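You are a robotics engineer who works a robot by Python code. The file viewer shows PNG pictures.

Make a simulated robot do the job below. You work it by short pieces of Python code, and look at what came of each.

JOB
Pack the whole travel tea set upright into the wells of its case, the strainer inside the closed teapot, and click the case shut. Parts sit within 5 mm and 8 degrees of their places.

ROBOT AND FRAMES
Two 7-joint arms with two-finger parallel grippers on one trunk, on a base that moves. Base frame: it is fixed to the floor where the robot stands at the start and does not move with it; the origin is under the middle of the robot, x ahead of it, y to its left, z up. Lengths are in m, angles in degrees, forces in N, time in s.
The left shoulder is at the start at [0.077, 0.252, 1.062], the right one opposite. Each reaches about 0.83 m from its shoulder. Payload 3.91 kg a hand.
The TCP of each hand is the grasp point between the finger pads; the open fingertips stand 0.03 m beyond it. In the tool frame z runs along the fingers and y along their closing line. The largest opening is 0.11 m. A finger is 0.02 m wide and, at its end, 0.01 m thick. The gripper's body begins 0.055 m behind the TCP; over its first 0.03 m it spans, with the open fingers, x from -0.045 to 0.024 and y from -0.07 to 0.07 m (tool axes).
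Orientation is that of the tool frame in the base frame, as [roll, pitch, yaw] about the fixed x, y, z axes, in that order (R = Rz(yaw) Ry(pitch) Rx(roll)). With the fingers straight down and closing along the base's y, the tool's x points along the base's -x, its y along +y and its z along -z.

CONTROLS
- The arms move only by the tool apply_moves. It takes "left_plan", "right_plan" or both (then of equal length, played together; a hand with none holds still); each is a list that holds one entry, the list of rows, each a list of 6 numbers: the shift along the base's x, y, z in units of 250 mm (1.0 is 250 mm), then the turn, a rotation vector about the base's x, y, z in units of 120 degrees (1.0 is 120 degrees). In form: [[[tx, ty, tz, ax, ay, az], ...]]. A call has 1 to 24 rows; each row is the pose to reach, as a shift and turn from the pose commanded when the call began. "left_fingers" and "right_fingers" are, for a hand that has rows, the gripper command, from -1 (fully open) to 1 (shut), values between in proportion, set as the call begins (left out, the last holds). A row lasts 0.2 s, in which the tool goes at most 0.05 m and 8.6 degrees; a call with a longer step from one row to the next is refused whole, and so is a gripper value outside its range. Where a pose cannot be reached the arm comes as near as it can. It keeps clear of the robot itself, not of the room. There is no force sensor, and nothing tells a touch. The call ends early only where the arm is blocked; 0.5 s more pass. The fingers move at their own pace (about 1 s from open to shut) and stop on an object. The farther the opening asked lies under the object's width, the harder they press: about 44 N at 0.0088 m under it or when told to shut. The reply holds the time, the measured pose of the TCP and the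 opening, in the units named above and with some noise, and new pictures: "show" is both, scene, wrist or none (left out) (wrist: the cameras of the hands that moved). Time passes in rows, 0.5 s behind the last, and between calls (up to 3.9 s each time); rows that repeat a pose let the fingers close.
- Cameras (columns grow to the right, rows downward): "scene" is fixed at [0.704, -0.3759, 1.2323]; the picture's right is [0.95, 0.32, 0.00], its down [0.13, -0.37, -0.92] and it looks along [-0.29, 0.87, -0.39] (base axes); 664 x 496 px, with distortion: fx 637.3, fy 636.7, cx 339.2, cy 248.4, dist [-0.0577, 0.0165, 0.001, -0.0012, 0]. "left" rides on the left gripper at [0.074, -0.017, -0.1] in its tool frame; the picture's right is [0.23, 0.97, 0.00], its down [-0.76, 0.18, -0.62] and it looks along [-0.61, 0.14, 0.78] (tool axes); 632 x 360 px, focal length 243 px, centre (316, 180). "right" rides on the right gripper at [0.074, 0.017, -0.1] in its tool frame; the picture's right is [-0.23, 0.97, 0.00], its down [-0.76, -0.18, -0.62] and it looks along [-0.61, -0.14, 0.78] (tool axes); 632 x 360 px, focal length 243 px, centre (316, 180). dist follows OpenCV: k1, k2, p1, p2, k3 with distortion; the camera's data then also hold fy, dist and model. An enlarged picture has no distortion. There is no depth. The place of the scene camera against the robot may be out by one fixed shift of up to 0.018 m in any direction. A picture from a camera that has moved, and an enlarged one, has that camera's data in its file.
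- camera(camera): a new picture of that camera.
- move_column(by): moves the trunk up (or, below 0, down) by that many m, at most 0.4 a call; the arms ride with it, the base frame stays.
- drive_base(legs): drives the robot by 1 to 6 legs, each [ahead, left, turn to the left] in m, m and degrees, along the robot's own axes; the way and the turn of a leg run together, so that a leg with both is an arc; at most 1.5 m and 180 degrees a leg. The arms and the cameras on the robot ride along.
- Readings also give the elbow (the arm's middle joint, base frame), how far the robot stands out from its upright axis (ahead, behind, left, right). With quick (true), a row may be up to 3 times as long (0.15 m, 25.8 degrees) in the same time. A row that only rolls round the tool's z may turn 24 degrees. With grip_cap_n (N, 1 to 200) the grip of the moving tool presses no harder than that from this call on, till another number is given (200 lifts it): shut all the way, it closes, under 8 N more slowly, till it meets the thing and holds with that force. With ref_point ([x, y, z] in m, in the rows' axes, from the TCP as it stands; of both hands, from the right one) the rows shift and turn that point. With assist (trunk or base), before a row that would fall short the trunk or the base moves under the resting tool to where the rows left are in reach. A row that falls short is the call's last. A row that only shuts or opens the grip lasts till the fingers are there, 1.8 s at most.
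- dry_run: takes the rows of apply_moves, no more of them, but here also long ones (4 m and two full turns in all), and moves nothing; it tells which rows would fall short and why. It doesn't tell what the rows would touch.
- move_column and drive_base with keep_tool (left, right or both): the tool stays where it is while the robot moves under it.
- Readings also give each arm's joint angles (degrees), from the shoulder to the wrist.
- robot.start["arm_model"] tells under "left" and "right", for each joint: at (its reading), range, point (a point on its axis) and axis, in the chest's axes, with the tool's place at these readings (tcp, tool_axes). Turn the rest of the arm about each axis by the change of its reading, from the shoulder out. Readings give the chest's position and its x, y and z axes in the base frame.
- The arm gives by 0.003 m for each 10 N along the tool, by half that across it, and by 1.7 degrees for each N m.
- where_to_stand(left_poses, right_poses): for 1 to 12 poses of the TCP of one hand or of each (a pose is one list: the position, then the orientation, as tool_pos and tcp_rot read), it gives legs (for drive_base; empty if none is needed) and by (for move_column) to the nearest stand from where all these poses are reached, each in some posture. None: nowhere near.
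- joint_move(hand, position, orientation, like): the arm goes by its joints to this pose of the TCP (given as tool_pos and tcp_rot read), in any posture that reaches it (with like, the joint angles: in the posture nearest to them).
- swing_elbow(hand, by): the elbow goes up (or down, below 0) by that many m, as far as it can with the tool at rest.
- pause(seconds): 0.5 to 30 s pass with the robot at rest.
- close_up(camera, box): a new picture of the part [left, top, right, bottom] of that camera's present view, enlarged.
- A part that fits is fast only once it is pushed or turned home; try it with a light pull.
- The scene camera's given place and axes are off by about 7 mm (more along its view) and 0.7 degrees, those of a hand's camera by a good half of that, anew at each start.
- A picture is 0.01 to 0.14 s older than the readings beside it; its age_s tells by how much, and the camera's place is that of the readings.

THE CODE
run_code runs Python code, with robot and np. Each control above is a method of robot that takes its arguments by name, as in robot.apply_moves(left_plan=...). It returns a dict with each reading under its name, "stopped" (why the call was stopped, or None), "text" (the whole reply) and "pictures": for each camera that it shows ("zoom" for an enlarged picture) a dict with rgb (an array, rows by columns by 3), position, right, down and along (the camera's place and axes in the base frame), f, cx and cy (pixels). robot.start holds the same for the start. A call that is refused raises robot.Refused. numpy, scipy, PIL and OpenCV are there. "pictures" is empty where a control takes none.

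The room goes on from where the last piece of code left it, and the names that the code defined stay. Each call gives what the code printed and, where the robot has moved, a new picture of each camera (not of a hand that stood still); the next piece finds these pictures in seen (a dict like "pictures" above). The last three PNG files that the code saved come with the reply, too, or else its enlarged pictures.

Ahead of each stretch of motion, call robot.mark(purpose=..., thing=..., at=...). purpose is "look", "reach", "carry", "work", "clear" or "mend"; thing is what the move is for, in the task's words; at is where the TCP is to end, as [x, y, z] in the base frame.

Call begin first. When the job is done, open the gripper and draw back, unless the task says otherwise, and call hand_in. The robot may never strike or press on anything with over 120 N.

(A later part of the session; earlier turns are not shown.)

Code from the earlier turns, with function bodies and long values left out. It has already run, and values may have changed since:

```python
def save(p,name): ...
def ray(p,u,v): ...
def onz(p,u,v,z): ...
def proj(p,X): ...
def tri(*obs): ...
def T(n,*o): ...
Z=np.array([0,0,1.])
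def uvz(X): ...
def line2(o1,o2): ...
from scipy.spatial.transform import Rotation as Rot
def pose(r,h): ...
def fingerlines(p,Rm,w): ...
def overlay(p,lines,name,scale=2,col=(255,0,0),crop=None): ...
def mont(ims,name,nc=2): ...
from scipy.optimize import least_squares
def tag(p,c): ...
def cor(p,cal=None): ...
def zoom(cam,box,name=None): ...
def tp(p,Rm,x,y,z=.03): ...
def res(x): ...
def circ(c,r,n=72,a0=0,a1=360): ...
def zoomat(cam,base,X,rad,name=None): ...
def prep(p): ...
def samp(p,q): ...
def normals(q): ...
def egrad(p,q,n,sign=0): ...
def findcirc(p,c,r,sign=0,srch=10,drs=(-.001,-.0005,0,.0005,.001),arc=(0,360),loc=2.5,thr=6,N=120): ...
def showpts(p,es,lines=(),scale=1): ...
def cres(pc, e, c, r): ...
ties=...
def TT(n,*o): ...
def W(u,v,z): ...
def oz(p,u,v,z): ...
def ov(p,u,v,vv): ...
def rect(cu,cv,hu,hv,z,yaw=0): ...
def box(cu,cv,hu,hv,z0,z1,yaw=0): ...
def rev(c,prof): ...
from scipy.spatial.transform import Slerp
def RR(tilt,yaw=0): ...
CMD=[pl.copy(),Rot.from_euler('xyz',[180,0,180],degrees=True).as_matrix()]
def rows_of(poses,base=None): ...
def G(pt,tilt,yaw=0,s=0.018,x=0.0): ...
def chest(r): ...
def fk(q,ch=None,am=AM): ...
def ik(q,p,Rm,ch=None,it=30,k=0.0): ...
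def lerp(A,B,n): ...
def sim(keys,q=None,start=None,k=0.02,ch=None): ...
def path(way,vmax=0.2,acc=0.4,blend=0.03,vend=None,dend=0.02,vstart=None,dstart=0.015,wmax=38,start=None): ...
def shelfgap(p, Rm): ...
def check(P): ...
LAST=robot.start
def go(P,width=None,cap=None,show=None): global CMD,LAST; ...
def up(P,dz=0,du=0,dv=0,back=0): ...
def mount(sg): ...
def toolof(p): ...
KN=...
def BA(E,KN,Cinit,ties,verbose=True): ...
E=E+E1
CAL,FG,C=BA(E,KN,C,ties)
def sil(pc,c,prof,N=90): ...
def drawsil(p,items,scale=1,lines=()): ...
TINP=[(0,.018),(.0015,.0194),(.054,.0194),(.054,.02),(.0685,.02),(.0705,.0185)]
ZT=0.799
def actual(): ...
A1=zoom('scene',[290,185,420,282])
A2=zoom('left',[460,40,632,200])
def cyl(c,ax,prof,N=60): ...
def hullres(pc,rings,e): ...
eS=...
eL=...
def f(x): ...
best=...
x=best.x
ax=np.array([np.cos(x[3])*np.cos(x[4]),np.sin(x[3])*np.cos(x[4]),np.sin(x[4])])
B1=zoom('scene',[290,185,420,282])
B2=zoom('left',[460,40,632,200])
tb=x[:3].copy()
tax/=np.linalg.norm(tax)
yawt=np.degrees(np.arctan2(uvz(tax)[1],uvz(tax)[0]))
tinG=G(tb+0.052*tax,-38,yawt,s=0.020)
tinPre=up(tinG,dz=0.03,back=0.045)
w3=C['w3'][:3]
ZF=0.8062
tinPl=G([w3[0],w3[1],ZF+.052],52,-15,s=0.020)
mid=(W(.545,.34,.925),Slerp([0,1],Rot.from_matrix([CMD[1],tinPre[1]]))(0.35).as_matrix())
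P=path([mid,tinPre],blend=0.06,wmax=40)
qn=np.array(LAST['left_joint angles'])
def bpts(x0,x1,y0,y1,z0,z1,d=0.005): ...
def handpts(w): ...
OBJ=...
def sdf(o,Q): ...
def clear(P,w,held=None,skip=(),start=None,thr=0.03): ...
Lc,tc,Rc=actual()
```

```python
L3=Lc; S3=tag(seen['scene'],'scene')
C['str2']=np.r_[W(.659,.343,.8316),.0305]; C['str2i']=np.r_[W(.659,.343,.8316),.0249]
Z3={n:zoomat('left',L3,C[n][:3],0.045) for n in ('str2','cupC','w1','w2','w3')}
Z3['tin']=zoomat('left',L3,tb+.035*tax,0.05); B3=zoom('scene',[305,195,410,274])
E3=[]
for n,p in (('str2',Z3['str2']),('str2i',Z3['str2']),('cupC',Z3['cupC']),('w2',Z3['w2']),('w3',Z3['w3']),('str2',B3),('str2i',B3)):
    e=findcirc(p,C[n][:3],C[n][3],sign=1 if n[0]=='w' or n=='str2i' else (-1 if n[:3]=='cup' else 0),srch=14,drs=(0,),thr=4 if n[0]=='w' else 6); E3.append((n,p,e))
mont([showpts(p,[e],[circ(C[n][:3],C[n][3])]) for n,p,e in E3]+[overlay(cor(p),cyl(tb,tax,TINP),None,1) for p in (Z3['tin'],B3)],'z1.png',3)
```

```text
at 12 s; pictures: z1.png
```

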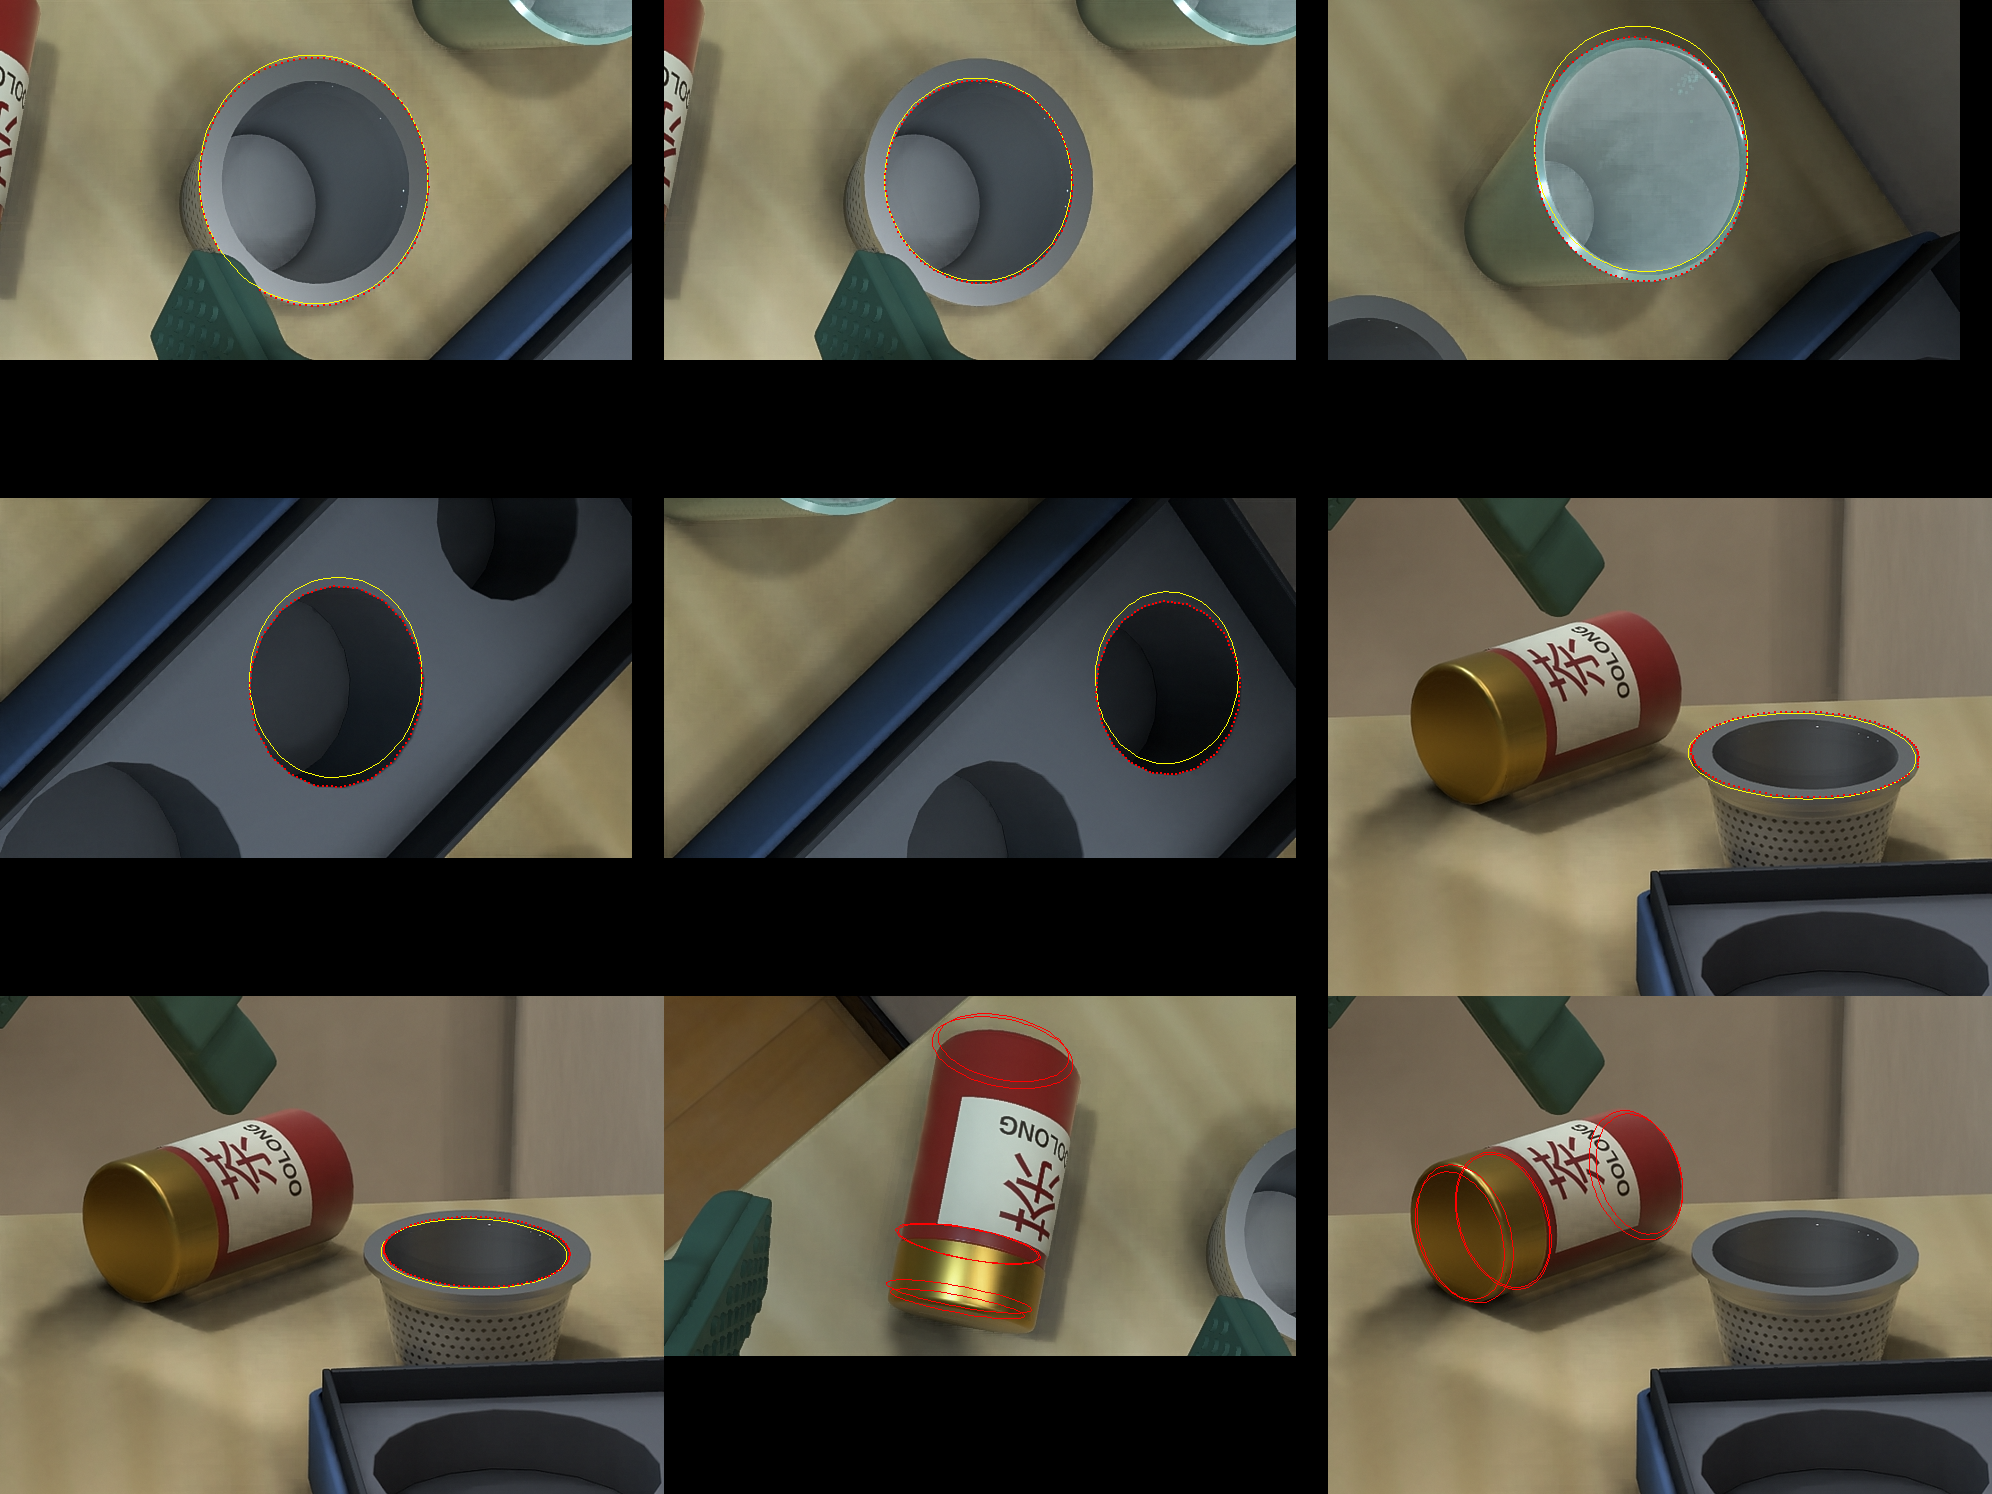

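```python
E=E+E3
ties=ties+[('str2','str2i',[0,1,2]),('str','str2',[2,3]),('stri','str2i',[3])]
CAL,FG,C=BA(E,KN,C,ties)
```

```text
scene [ 9.9 -0.9 -7. ] [-0.13 -0.34 -0.2 ] sd [0.8 0.5 0.9] [0.03 0.05 0.04]
left [-2.8 -0.4  3.8] [-0.08 -0.38 -0.08] sd [0.2 0.3 0.2] [0.04 0.03 0.03]
right [ 0.5 -3.1 -3.1] [ 0.17 -0.26 -0.34] sd [0.2 0.4 0.6] [0.06 0.05 0.03]
fg [0.0098 0.0303 0.0011]
str [0.4508 0.5778 0.8312 0.0304] [0.6504 0.3376 0.8312] sd [0.2 0.1 0.2 0.1]
stri [0.4508 0.5778 0.8312 0.0249] [0.6504 0.3377 0.8312] sd [0.2 0.1 0.2 0.1]
cupC [0.5385 0.6273 0.8392 0.0295] [0.7507 0.3461 0.8392] sd [0.2 0.1 0.1 0.1]
cupA [0.5222 0.3542 0.8392 0.0295] [0.6223 0.1047 0.8392] sd [0.2 0.2 0.1 0.1]
cupB [0.6272 0.4164 0.8392 0.0295] [0.7436 0.1175 0.8392] sd [0.3 0.2 0.1 0.1]
w1 [0.4975 0.4767 0.8219 0.0348] [0.6508 0.2264 0.8219] sd [0.2 0.2 0.1 0.1]
w2 [0.5693 0.5095 0.8218 0.0246] [0.7297 0.2263 0.8218] sd [0.2 0.1 0.1 0.1]
w3 [0.6284 0.5363 0.8218 0.0211] [0.7947 0.226  0.8218] sd [0.3 0.1 0.1 0.1]
pot [0.6409 0.1731 0.8551 0.0309] [ 0.6548 -0.1094  0.8551] sd [0.4 0.2 0.3 0.1]
poti [0.6409 0.1731 0.8551 0.0279] [ 0.6548 -0.1094  0.8551] sd [0.4 0.2 0.3 0.1]
str2 [0.4565 0.5863 0.8312 0.0304] [0.6591 0.3431 0.8312] sd [0.2 0.1 0.2 0.1]
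str2i [0.4565 0.5863 0.8312 0.0249] [0.6591 0.3431 0.8312] sd [0.2 0.1 0.2 0.1]
[('str', 's', 0.17), ('str', 'l', 0.32), ('stri', 's', 0.19), ('stri', 'l', 0.25), ('cupC', 's', 0.7), ('cupC', 'l', 0.64), ('cupA', 's', 0.3), ('cupA', 'l', 0.56), ('cupA', 'r', 0.27), ('cupB', 's', 0.47), ('cupB', 'l', 0.48), ('cupB', 'r', 0.24), ('w1', 's', 0.37), ('w1', 'l', 0.37), ('w2', 's', 0.3), ('w2', 'l', 0.3), ('w2', 'r', 0.24), ('w3', 's', 0.29), ('w3', 'l', 0.41), ('w3', 'r', 0.28), ('pot', 's', 0.18), ('pot', 'r', 0.41), ('poti', 's', 0.15), ('poti', 'r', 0.27), ('str', 'l', 0.42), ('stri', 'l', 0.32), ('cupC', 'l', 0.56), ('cupA', 'l', 0.97), ('cupB', 'l', 1.1), ('w2', 'l', 0.34), ('w3', 'l', 0.31), ('str2', 'l', 0.16), ('str2i', 'l', 0.13), ('cupC', 'l', 0.28), ('w2', 'l', 0.34), ('w3', 'l', 0.31), ('str2', 's', 0.2), ('str2i', 's', 0.18)]
[[0.3, 0.2], [0.3, 0.2], [0.1, 0.3], [0.2, 0.1], [-0.0, -0.1], [0.0, 0.0], [-0.1, -0.0], [-0.1, 0.1], [0.2, 0.3], [-0.3, 0.3], [-0.0, -0.1], [-0.2, -0.1], [0.4, 0.4], [-0.1, -0.2], [1.2, -0.2], [1.7, -0.5], [1.3, -0.3], [0.1, 0.3], [0.3, 0.3], [0.3, 0.3]]
at 12 s; pictures: none, as the robot has not moved
```

```python
from scipy.spatial import ConvexHull
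def hullpts(pc,rings,N=140):
    q=np.vstack([proj(pc,x) for x in rings]); h=q[ConvexHull(q).vertices]; h=np.vstack([h,h[:1]]); s=np.r_[0,np.cumsum(np.linalg.norm(np.diff(h,axis=0),axis=1))]
    t=np.linspace(0,s[-1],N,endpoint=False); return np.stack([np.interp(t,s,h[:,0]),np.interp(t,s,h[:,1])],1)
def findsil(p,rings,srch=8,loc=3,thr=8,mask=None):
    q=hullpts(cor(p),rings); n=normals(q); H,Wd=p['rgb'].shape[:2]
    ok=(q[:,0]>5)&(q[:,0]<Wd-5)&(q[:,1]>5)&(q[:,1]<H-5)
    if mask: ok&=mask(q)
    q,n=q[ok],n[ok]
    sh=np.array([(i,j) for i in np.arange(-srch,srch+.1) for j in np.arange(-srch,srch+.1)])
    k=np.minimum(egrad(p,q[None]+sh[:,None],n[None]),25).mean(1).argmax(); q=q+sh[k]
    ts=np.arange(-loc,loc+.01,.25); g=egrad(p,q[None]+ts[:,None,None]*n[None],n[None]); k=g.argmax(0); ok=(g.max(0)>thr)&(k>0)&(k<len(ts)-1)
    return (q+ts[k][:,None]*n)[ok]
ZT=0.7987
TINP=[(0,.018),(.0015,.0194),(.054,.0194),(.054,.02),(.0685,.02),(.0702,.0185)]
def axv(a,e): return np.array([np.cos(a)*np.cos(e),np.sin(a)*np.cos(e),np.sin(e)])
xx=np.r_[tb,np.arctan2(tax[1],tax[0]),0]
for it in range(2):
    es=[(p,findsil(p,cyl(xx[:3],axv(*xx[3:]),TINP),srch=12 if it==0 else 2)) for p in (Z3['tin'],B3)]
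    s=least_squares(lambda x:np.concatenate([hullres(cor(p),cyl(x[:3],axv(*x[3:]),TINP),e) for p,e in es]),xx,x_scale=[.01]*3+[.2]*2,loss='soft_l1'); xx=s.x
    print(uvz(xx[:3]),uvz(axv(*xx[3:])),np.median(np.abs(s.fun)))
mont([showpts(p,[e],cyl(xx[:3],axv(*xx[3:]),TINP)) for p,e in es],'z1.png')
tb=xx[:3].copy(); tax=axv(*xx[3:]); yawt=np.degrees(np.arctan2(uvz(tax)[1],uvz(tax)[0]))
tinG=G(tb+0.052*tax,-38,yawt,s=0.020)
OBJ['table']=('box',.688,.141,.174,.32,.7,ZT)
P=path([up(tinG,dz=.012,back=.012),tinG],vmax=0.08,vend=0.04,dend=0.03); check(P); clear(P,.085,skip=('tin',))
```

```text
[0.6248 0.4351 0.82  ] [-0.7976 -0.6032 -0.0017] 0.8733859851244574
[0.6249 0.4351 0.82  ] [-0.7994 -0.6008 -0.003 ] 0.9463318821173061
8 rows; shelf gap 0.148; every row is in reach
clear mm: [(7, 'fing', 'table', np.int64(7)), (12, 'fing', 'str', np.int64(7))]
at 12 s; pictures: scene, z1.png
```

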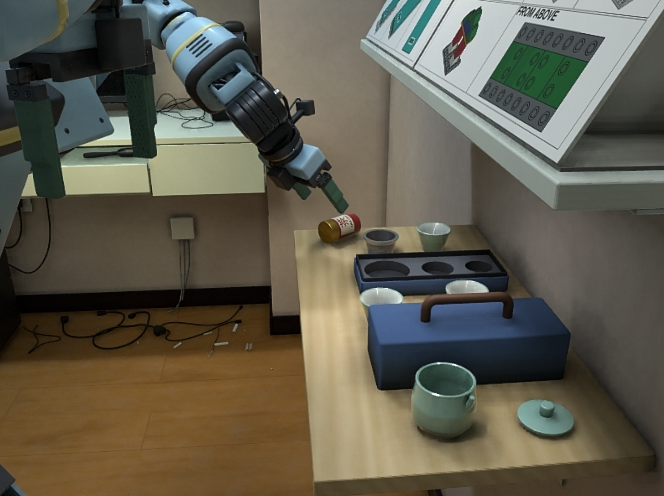

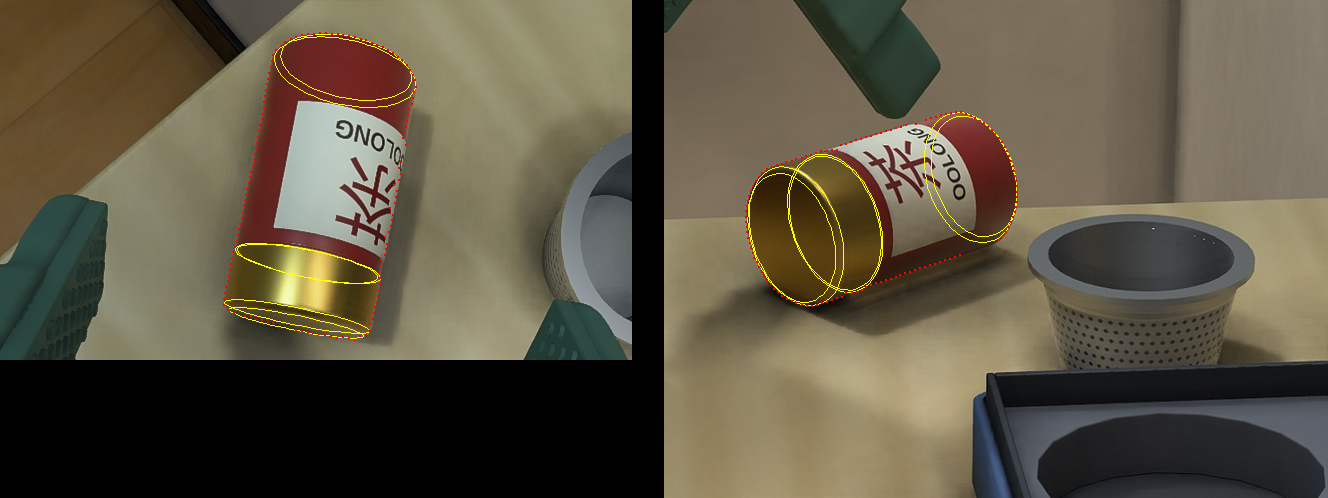

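```python
ZT=0.7995
robot.mark(purpose='mend',thing='tea tin',at=tinG[0].tolist())
r=go(P,width=0.08)
Lc,tc,Rc=actual()
a=zoom('left',[200,40,440,220]); b=zoom('scene',[290,185,420,282])
mont([overlay(cor(p),cyl(tb,tax,TINP)+fingerlines(tc,Rc,.08),None,1) for p in (a,b)],'z1.png')
```

```text
t 13.6 stop None tcp [0.5752 0.3952 0.836 ] err mm [ 1.8 -1.2  0.4] rot [ 0.24 -0.32  0.27] w 0.0798 q [52.2, 112.0, -50.7, 127.3, 44.9, -60.6, -69.1] elb [0.29 0.49 1.16] chest [0.0603, 0.0007, 1.0713]
{"left joints allow a turn about the tool's z of": [160.0, -250.0]}
actual [0.5731 0.3956 0.8357] err mm [-0.3 -0.9  0.1] rot [ 0.26 -0.19  0.21]
at 14 s; pictures: scene, left, z1.png
```

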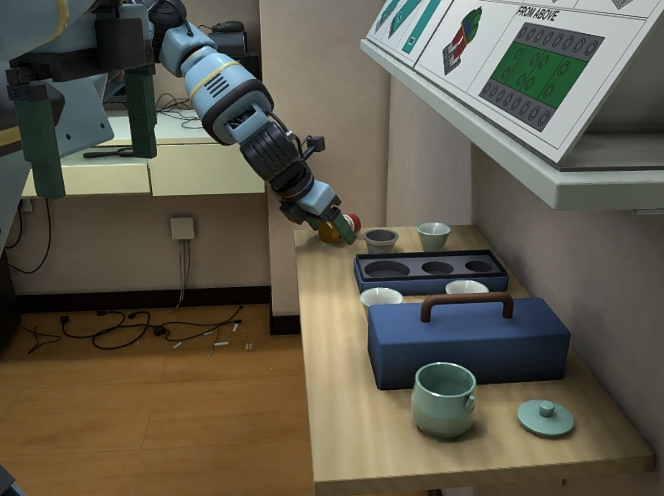

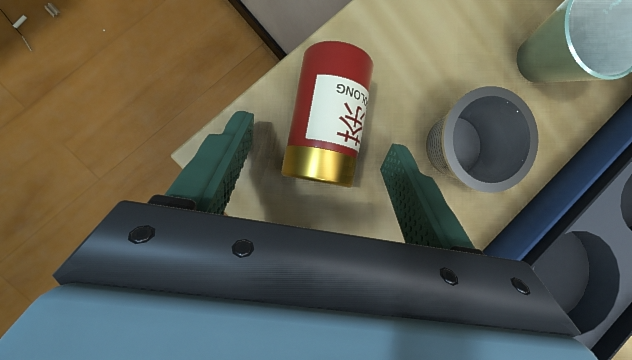

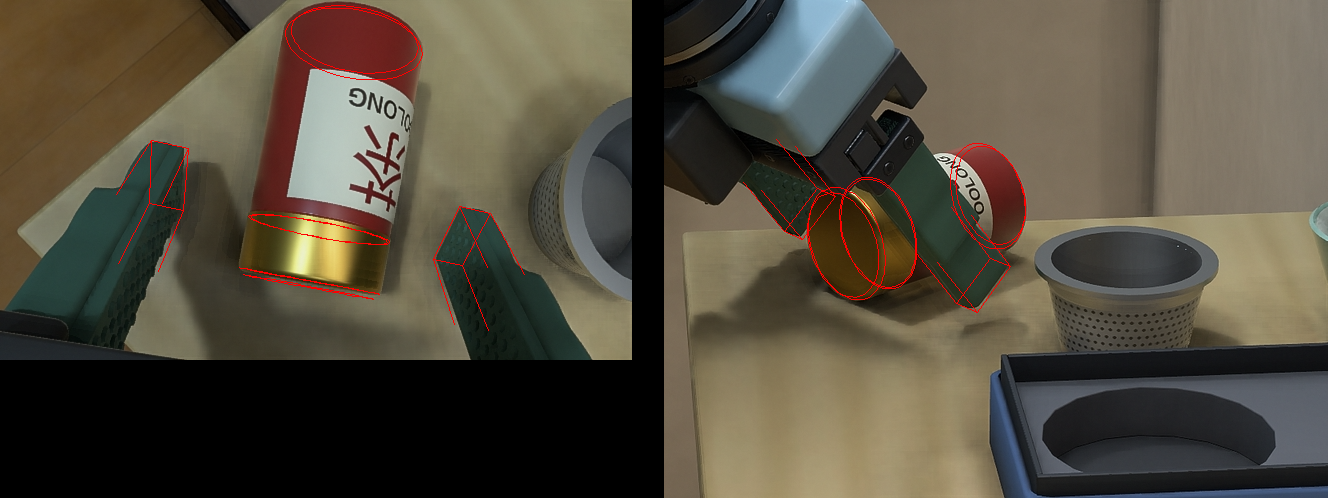

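```python
r=go([tuple(CMD)],width=0,cap=20)
Lc,tc,Rc=actual()
a=zoom('left',[200,30,440,210]); b=zoom('scene',[300,195,400,270])
xx=np.r_[tb,np.arctan2(tax[1],tax[0]),0]
mont([overlay(cor(p),cyl(tb,tax,TINP),None,1) for p in (a,b)],'z1.png')
hb=Rc.T@(tb-tc); hax=Rc.T@tax; print(hb,hax)
held=np.vstack(cyl(hb,hax,[(z,.02) for z in np.linspace(0,.07,8)],24))
w3=C['w3'][:3]; ZF=0.8057
tinHov=G([w3[0],w3[1],0.8385+.052],52,-20,s=0.020)
SL=Slerp([0,1],Rot.from_matrix([CMD[1],tinHov[1]]))
way=[up(CMD,dz=.035),(W(.60,.36,.925),SL(.35).as_matrix()),(W(.70,.27,.925),SL(.85).as_matrix()),tinHov]
P=path(way,vmax=0.2,wmax=41,blend=[.03,.05,.05],acc=0.5); check(P); clear(P,.04,held,skip=('tin',))
```

```text
t 16.2 stop None tcp [0.575  0.3951 0.836 ] err mm [ 1.5 -1.3  0.4] rot [ 0.18 -0.24 -0.03] w 0.0398 q [52.2, 112.1, -50.8, 127.3, 44.8, -60.1, -69.2] elb [0.29 0.49 1.16] chest [0.0602, 0.0006, 1.0713]
{"left joints allow a turn about the tool's z of": [160.0, -250.0]}
actual [0.5729 0.3955 0.8357] err mm [-0.6 -0.9  0.1] rot [ 0.23 -0.19 -0.16]
[ 0.0415 -0.0005  0.0528] [-0.7867  0.0028 -0.6173]
21 rows; shelf gap 0.032; every row is in reach
clear mm: [(4, 'held', 'table', np.int64(0)), (6, 'held', 'case', np.int64(20)), (10, 'fing', 'table', np.int64(0)), (22, 'held', 'str', np.int64(13))]
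at 16 s; pictures: scene, left, z1.png
```

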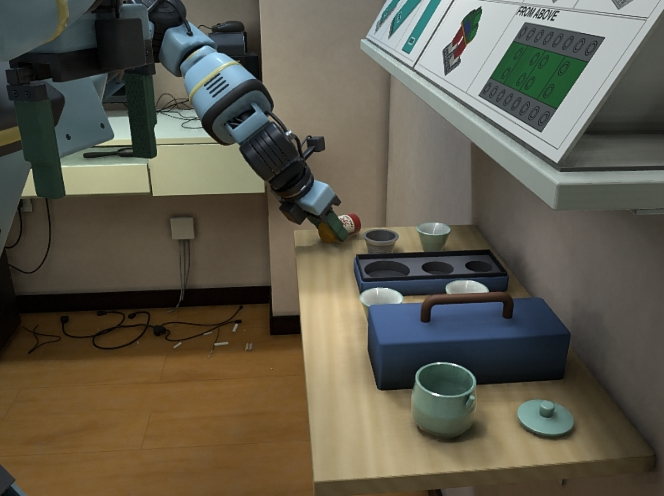

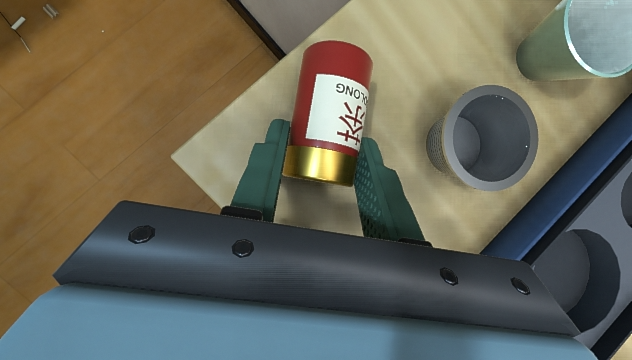

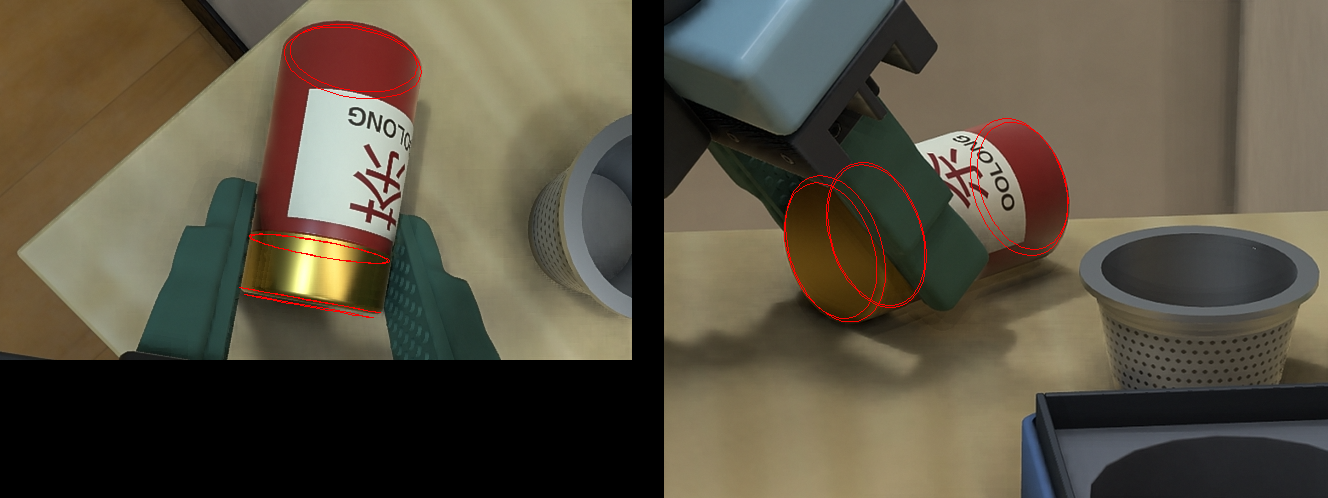

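```python
tinHov=G([w3[0],w3[1],0.841+.052],52,-20,s=0.020)
way=[up(CMD,dz=.04),(W(.60,.36,.93),SL(.35).as_matrix()),(W(.70,.27,.928),SL(.87).as_matrix()),tinHov]
P=path(way,vmax=0.19,wmax=39,blend=[.03,.05,.05],acc=0.45); check(P); clear(P,.04,held,skip=('tin',))
robot.mark(purpose='carry',thing='tea tin',at=up(tinHov,dz=ZF-.841)[0].tolist())
r=go(P)
Lc,tc,Rc=actual(); Sc=tag(seen['scene'],'scene')
def wells(): return [circ(C[n][:3],C[n][3]) for n in ('w1','w2','w3')]
a=zoomat('left',Lc,w3+[0,0,.035],.06); b=zoomat('scene',Sc,w3+[0,0,.04],.06)
mont([overlay(cor(p),cyl(tc+Rc@hb,Rc@hax,TINP)+wells(),None,1) for p in (a,b)],'z1.png')
print(uvz(tc+Rc@hb),uvz(Rc@hax),uvz(w3))
```

```text
22 rows; shelf gap 0.031; every row is in reach
clear mm: [(4, 'held', 'table', np.int64(0)), (9, 'held', 'case', np.int64(21)), (10, 'fing', 'table', np.int64(0)), (26, 'held', 'str', np.int64(14))]
t 21.1 stop None tcp [0.7821 0.232  0.9067] err mm [2.2 0.6 1.4] rot [-0.2   0.18  0.09] w 0.0398 q [76.1, 76.7, -41.2, 95.6, 59.9, -45.7, 27.0] elb [0.38 0.45 1.01] chest [0.0603, 0.0006, 1.0712]
{"left joints allow a turn about the tool's z of": [200.0, -300.0]}
actual [0.781  0.2331 0.9067] err mm [1.1 1.7 1.4] rot [-0.09  0.18  0.06]
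[0.7957 0.227  0.8414] [0.0021 0.0049 1.    ] [0.7947 0.226  0.8218]
at 21 s; pictures: scene, left, z1.png
```

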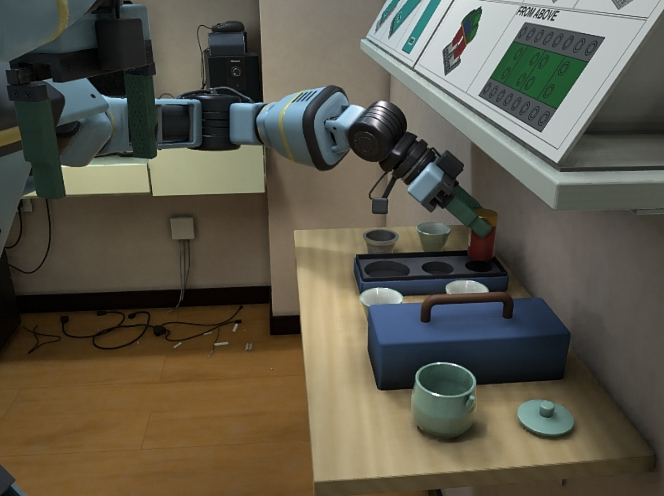

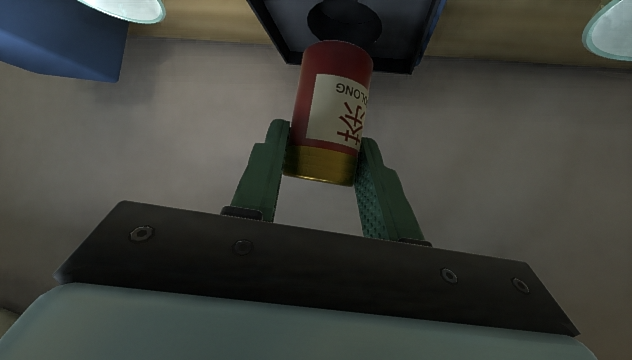

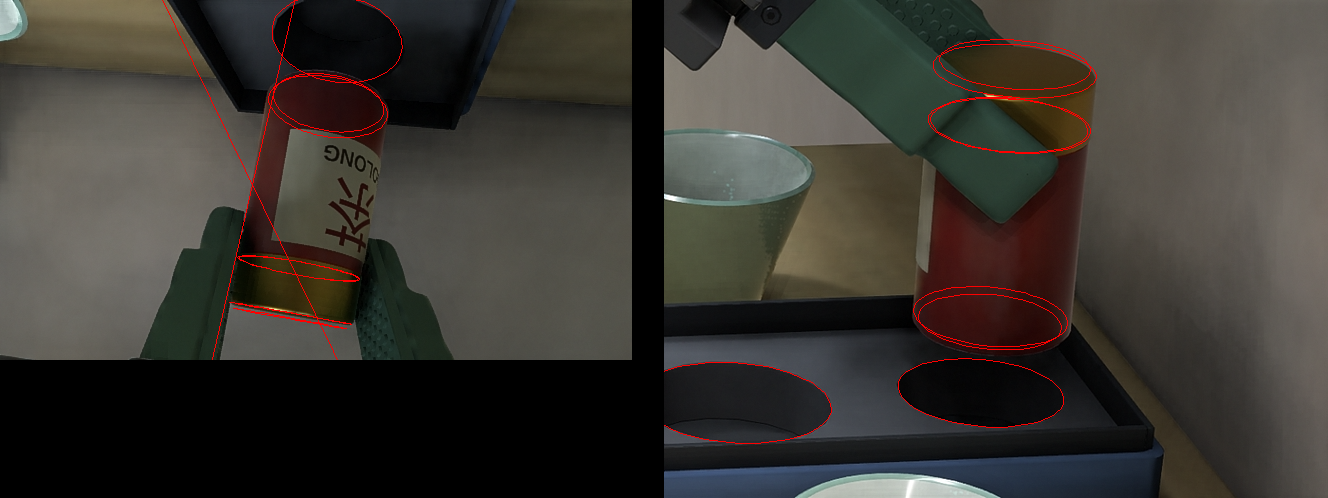

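```python
def tinprof(r,h): return [(0,r-.0015),(.0015,r),(h-.016,r),(h-.016,r+.0004),(h-.0017,r+.0004),(h,r-.0012)]
def tl(x): v=np.r_[x[3],x[4],1.]; return cyl(x[:3],v,tinprof(x[5],x[6]))
c0=tc+Rc@hb; v0=Rc@hax; xx=np.r_[c0,v0[:2],.0198,.0705]
ma=lambda q:(q[:,1]<200)|(q[:,1]>300); mb=lambda q:(q[:,1]>160)|(q[:,0]>320)
for it in range(2):
    es=[(a,findsil(a,tl(xx),srch=4 if it==0 else 1,mask=ma,thr=6,loc=4)),(b,findsil(b,tl(xx),srch=7 if it==0 else 1,mask=mb,thr=6,loc=4))]
    s=least_squares(lambda x:np.concatenate([hullres(cor(p),tl(x),e) for p,e in es]),xx,x_scale=[.01]*3+[.2]*2+[.01]*2,loss='soft_l1'); xx=s.x
    print(uvz(xx[:3]),uvz(np.r_[xx[3:5],1]),xx[5:],np.median(np.abs(s.fun)))
ew=[findcirc(p,w3,C['w3'][3],sign=1,srch=4,drs=(0,),thr=3) for p in (a,b)]
s=least_squares(lambda c:np.concatenate([cres(cor(p),e,c,C['w3'][3]) for p,e in zip((a,b),ew)]),w3,x_scale=.01,loss='soft_l1'); print('well',uvz(s.x),np.median(np.abs(s.fun)))
mont([showpts(p,[e,w_],tl(xx)[:2]) for (p,e),w_ in zip(es,ew)],'z1.png')
wfit=s.x
```

```text
[0.7958 0.2266 0.8401] [-0.0041  0.0176  1.    ] [0.0198 0.0702] 0.9880339741607997
[0.7959 0.2266 0.84  ] [-0.0078  0.0179  1.    ] [0.0198 0.0702] 0.9956181111606448
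well [0.795  0.2265 0.8218] 0.7704936690420101
at 21 s; pictures: z1.png
```

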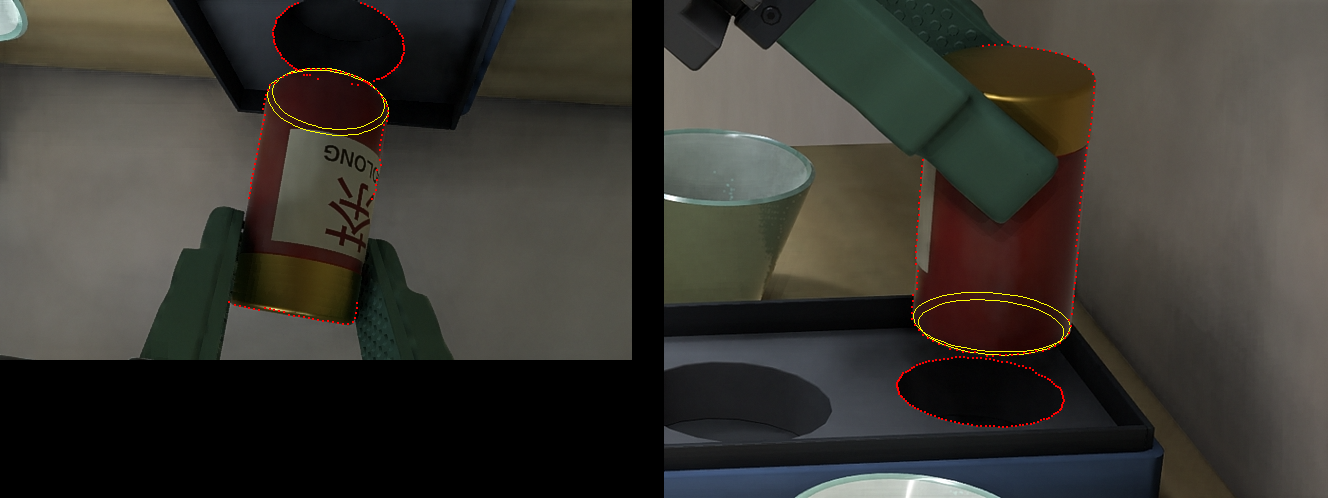

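```python
d=uvz(wfit-xx[:3])
tgt=up(CMD,du=d[0],dv=d[1],dz=0.8060-0.840)
P=path([up(CMD,du=d[0],dv=d[1],dz=-.008),tgt],vmax=0.035,blend=0.004)
robot.mark(purpose='carry',thing='tea tin',at=tgt[0].tolist())
hb=Rc.T@(xx[:3]-tc); hax=Rc.T@np.r_[xx[3:5],1]
r=go(P)
Lc,tc,Rc=actual(); Sc=tag(seen['scene'],'scene')
a=zoomat('left',Lc,w3+[0,0,.02],.05); b=zoomat('scene',Sc,w3+[0,0,.03],.05)
mont([overlay(cor(p),cyl(tc+Rc@hb,Rc@hax,tinprof(.0198,.0702))+wells()[2:],None,1) for p in (a,b)],'z1.png')
print(uvz(tc+Rc@hb))
```

```text
t 22.6 stop None tcp [0.7794 0.2314 0.8724] err mm [0.4 0.1 1.1] rot [-0.02  0.12 -0.08] w 0.0398 q [72.2, 75.9, -42.2, 94.8, 56.7, -41.3, 29.1] elb [0.38 0.45 1.  ] chest [0.0603, 0.0007, 1.0713]
{"left joints allow a turn about the tool's z of": [210.0, -300.0]}
actual [0.7809 0.2318 0.8718] err mm [2.  0.5 0.5] rot [ 0.05  0.16 -0.04]
[0.796  0.2254 0.8051]
at 23 s; pictures: scene, left, z1.png
```

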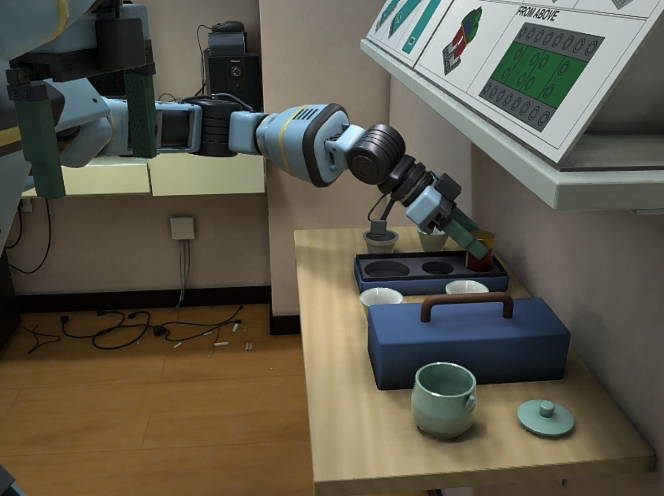

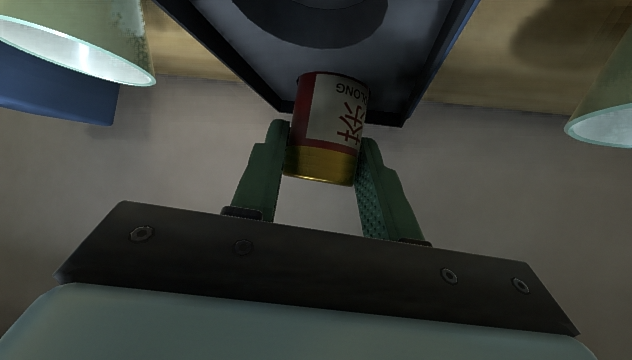

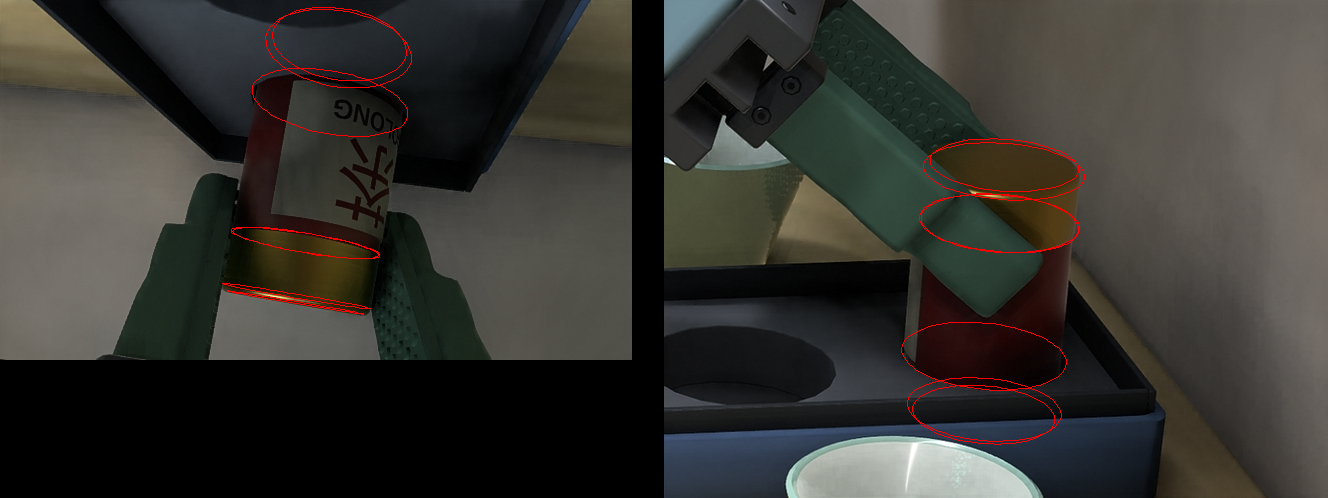

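```python
CMD[0]=CMD[0]+W(.0012,-.0002,.0005)
OBJ['tin']=('cyl',.7947,.226,.0202,ZT,.8757); OBJ['str']=('cyl',.6591,.3431,.0305,ZT,.8312)
def rimG(c,tilt,yaw=0,depth=0.008,fwd=0.002):
    Rm=RR(tilt,yaw); a=np.cross(Rm[:,1],Z); corner=np.array(c[:3])+fwd*a-depth*Z
    return (corner-Rm@np.array([.01,0,.03]),Rm)
cG=rimG(C['cupC'],45,0,depth=.0085); cPre=up(cG,dz=.026,du=-.008)
way=[(W(.738,.25,.908),CMD[1]),(W(.725,.325,.905),cG[1]),cPre]
P=[tuple(CMD)]*2+path(way,vmax=0.16,vstart=0.06); check(P); clear(P[3:],.08,start=P[2])
robot.mark(purpose='clear',thing='tea tin',at=way[0][0].tolist())
```

```text
10 rows; shelf gap 0.046; every row is in reach
clear mm: [(19, 'fing', 'tin', np.int64(1)), (20, 'fing', 'cupC', np.int64(6)), (21, 'fing', 'case', np.int64(0)), (29, 'cam', 'case', np.int64(0))]
at 23 s; pictures: scene
```

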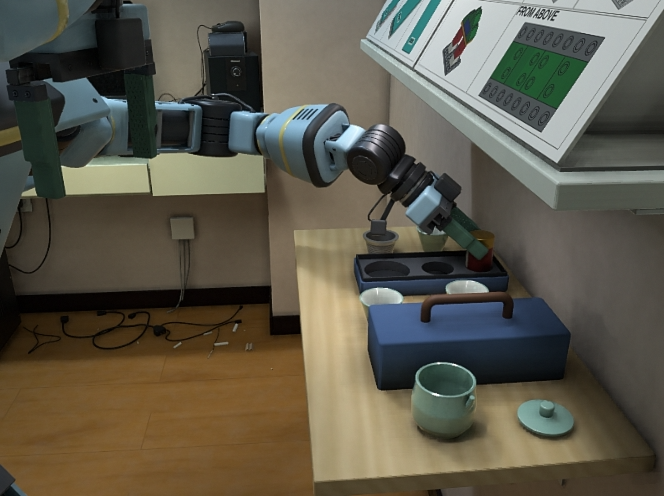

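```python
back=(W(.738,.25,.905),CMD[1])
robot.mark(purpose='clear',thing='tea tin',at=back[0].tolist())
r=go([tuple(CMD)]*2+path([back],vmax=0.14),width=0.08)
P=path([(W(.726,.32,.903),cG[1]),cPre],vmax=0.16); clear(P,.08)
robot.mark(purpose='reach',thing='first cup',at=cG[0].tolist())
r=go(P)
Lc,tc,Rc=actual(); Sc=tag(seen['scene'],'scene')
a=zoomat('left',Lc,C['cupC'][:3],.07); b=zoomat('scene',Sc,C['cupC'][:3]+[0,0,.01],.09)
mont([overlay(cor(p),[circ(C['cupC'][:3],.0295)]+fingerlines(*CMD,.082)+(cyl(np.r_[w3[:2],.8054],[0,0,1],tinprof(.0198,.0702)) if p is b else []),None,1) for p in (a,b)],'z1.png')
```

```text
t 24.7 stop None tcp [0.7374 0.2496 0.905 ] err mm [-0.6 -0.4  0. ] rot [-0.02  0.12 -0.08] w 0.0797 q [68.5, 87.4, -41.1, 105.5, 59.2, -39.3, 35.8] elb [0.35 0.48 1.05] chest [0.0603, 0.0006, 1.0713]
{"left joints allow a turn about the tool's z of": [200.0, -130.0]}
clear mm: [(20, 'fing', 'cupC', np.int64(5)), (27, 'fing', 'tin', np.int64(1))]
t 26.3 stop None tcp [0.7295 0.3456 0.8838] err mm [-1.1 -0.5 -1.2] rot [-0.21  0.2  -0.11] w 0.0797 q [65.2, 93.8, -42.8, 102.4, 57.2, -45.3, 51.2] elb [0.33 0.49 1.07] chest [0.0602, 0.0005, 1.0713]
{"left joints allow a turn about the tool's z of": [360.0, -120.0]}
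actual [0.7293 0.3456 0.8844] err mm [-1.3 -0.5 -0.6] rot [-0.25  0.06 -0.18]
at 26 s; pictures: scene, left, z1.png
```

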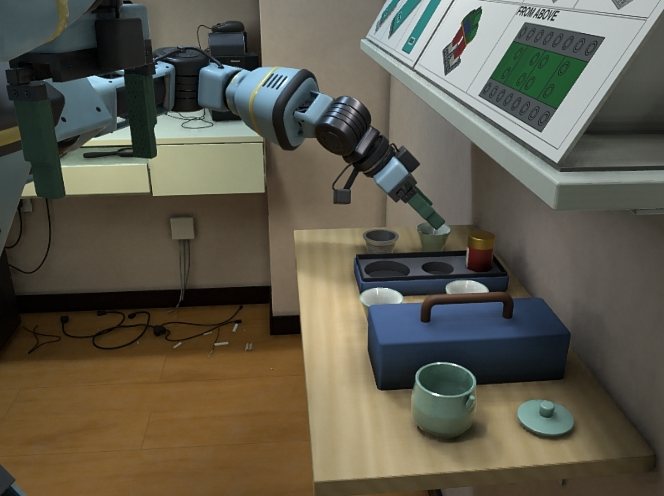

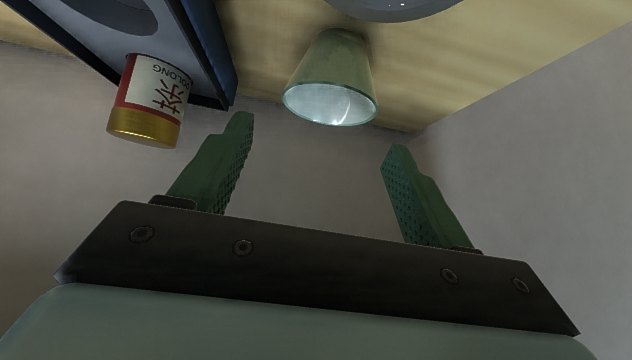

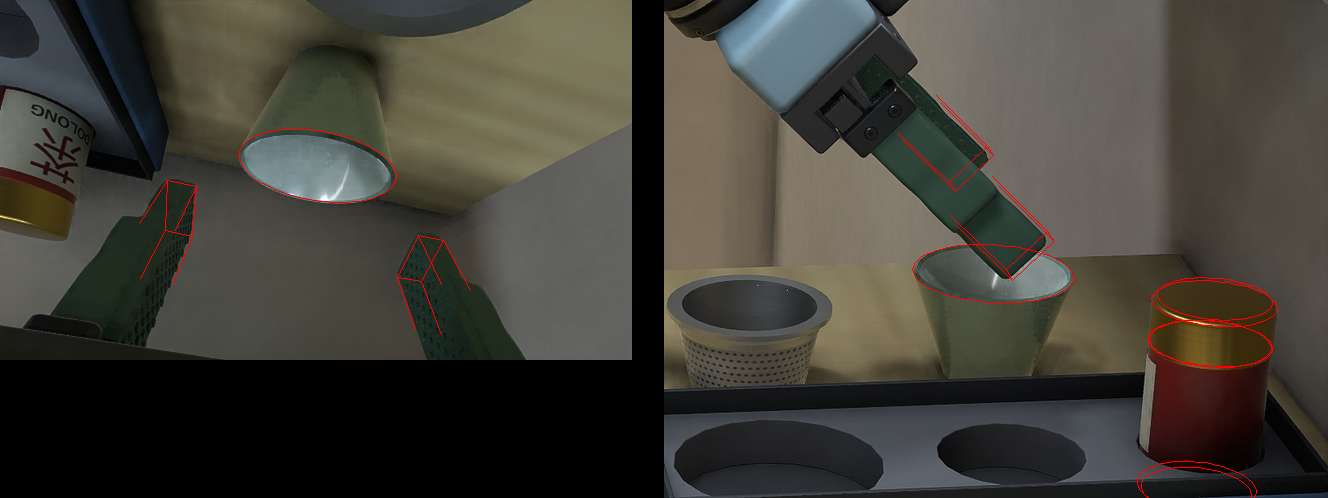

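```python
CMD[0]=CMD[0]+W(-.0012,-.0002,-.0006)
def near(r,tol=0.0045):
    p,Rm=pose(r,'left'); return r['stopped'] is None and np.linalg.norm(p-CMD[0])<tol and Rot.from_matrix(Rm@CMD[1].T).magnitude()<np.radians(1.2)
robot.mark(purpose='reach',thing='first cup',at=cG[0].tolist())
r=go(path([cG],vmax=0.05))
if near(r): r=go([tuple(CMD)],width=0,cap=10)
Lc,tc,Rc=actual(); Sc=tag(seen['scene'],'scene')
a=zoomat('left',Lc,C['cupC'][:3]-[0,0,.01],.05); b=zoomat('scene',Sc,C['cupC'][:3],.05)
mont([overlay(cor(p),[circ(C['cupC'][:3],.0295)]+fingerlines(*CMD,.06),None,1) for p in (a,b)],'z1.png')
```

```text
t 27.6 stop None tcp [0.74   0.3458 0.8589] err mm [ 1.4 -0.3 -0.1] rot [-0.14  0.1  -0.04] w 0.0797 q [64.0, 90.5, -43.4, 99.2, 54.4, -43.8, 51.2] elb [0.34 0.49 1.06] chest [0.0602, 0.0006, 1.0713]
{"left joints allow a turn about the tool's z of": [220.0, -120.0]}
t 29.3 stop None tcp [0.74   0.346  0.8589] err mm [ 1.4 -0.2 -0.1] rot [-0.21  0.   -0.31] w 0.0579 q [64.0, 90.5, -43.4, 99.2, 54.4, -43.8, 51.3] elb [0.34 0.49 1.06] chest [0.0602, 0.0006, 1.0713]
{"left joints allow a turn about the tool's z of": [220.0, -120.0]}
actual [0.74   0.3456 0.8593] err mm [ 1.4 -0.5  0.3] rot [-0.15  0.09 -0.21]
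at 29 s; pictures: scene, left, z1.png
```

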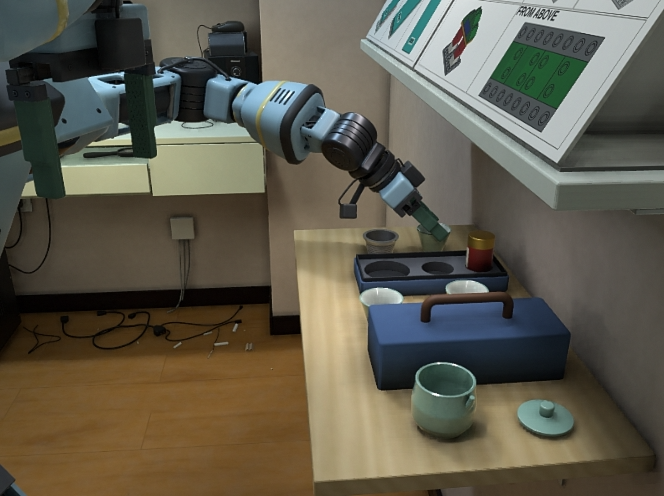

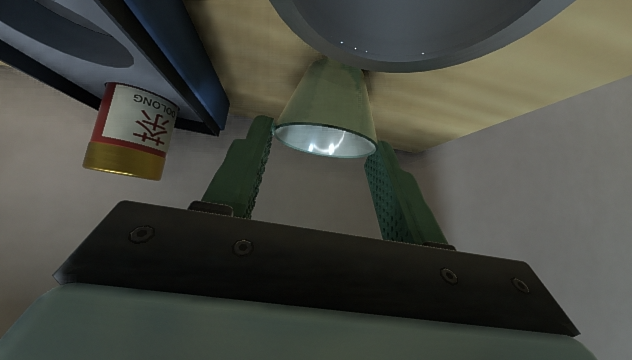

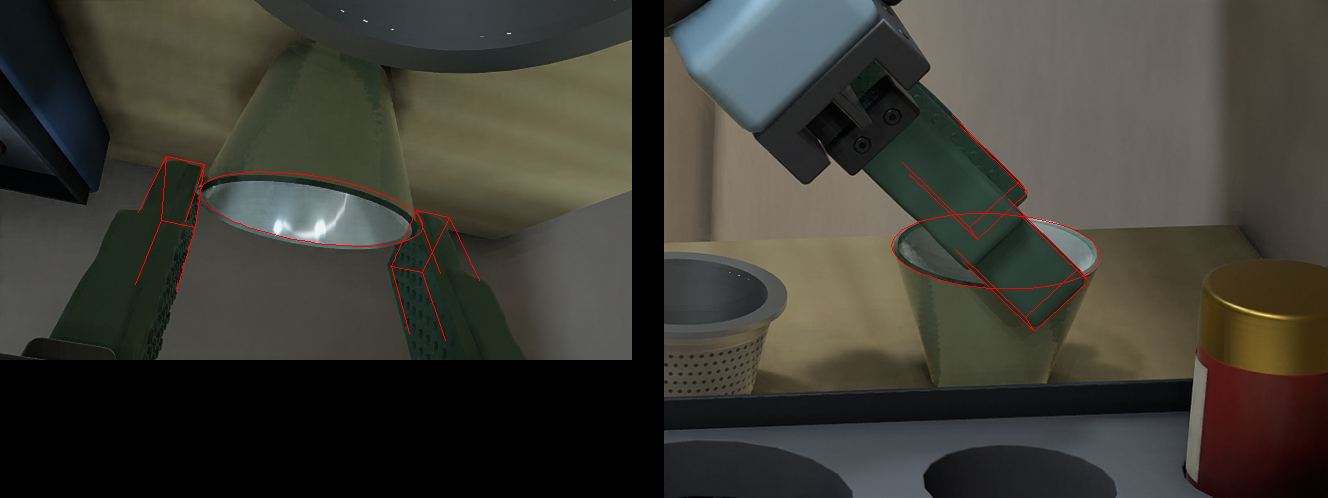

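```python
def heldrev(c,prof,P0_):
    Q=np.vstack([circ([c[0],c[1],z],r,24) for z,r in prof]); return (Q-P0_[0])@P0_[1]
CUPP=[(-.04,.0165),(-.03,.0198),(-.02,.023),(-.01,.0263),(0,.0295)]
c=C['cupC']; held=heldrev(c,[(c[2]+z,r) for z,r in CUPP],CMD); hr=CMD[1].T@(c[:3]-CMD[0])
w2=C['w2'][:3]; ZF=0.8054
def at(pt,Rm,h): return (np.array(pt)-Rm@h,Rm)
Rm=CMD[1]
hov=at([w2[0],w2[1],.829+.04],Rm,hr)
way=[at(W(.742,.346,.889),Rm,hr),at([w2[0],w2[1],.889],Rm,hr),hov]
P=path(way,vmax=0.15,blend=[.025,.02],acc=.35); check(P); clear(P,.058,held,skip=('cupC',))
robot.mark(purpose='carry',thing='first cup',at=at([w2[0],w2[1],ZF+.04],Rm,hr)[0].tolist())
r=go(P)
Lc,tc,Rc=actual(); Sc=tag(seen['scene'],'scene')
a=zoomat('left',Lc,w2+[0,0,.025],.05); b=zoomat('scene',Sc,w2+[0,0,.025],.05)
cc=CMD[0]+CMD[1]@hr
mont([overlay(cor(p),[circ(cc,.0295),circ(cc-[0,0,.04],.0165),circ(w2,.0246)],None,1) for p in (a,b)],'z1.png')
```

```text
9 rows; shelf gap 0.038; every row is in reach
clear mm: [(-2, 'held', 'case', np.int64(8)), (3, 'held', 'table', np.int64(0)), (16, 'held', 'tin', np.int64(8)), (29, 'fing', 'case', np.int64(8))]
t 31.5 stop None tcp [0.7206 0.2281 0.8897] err mm [3.  1.9 0.9] rot [-0.14  0.   -0.24] w 0.0579 q [72.3, 77.2, -39.3, 111.0, 43.9, -68.6, 59.1] elb [0.38 0.46 1.  ] chest [0.0602, 0.0006, 1.0711]
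{"left joints allow a turn about the tool's z of": [230.0, -220.0]}
actual [0.7183 0.2282 0.8909] err mm [0.7 1.9 2.1] rot [-0.08  0.01 -0.18]
at 32 s; pictures: scene, left, z1.png
```

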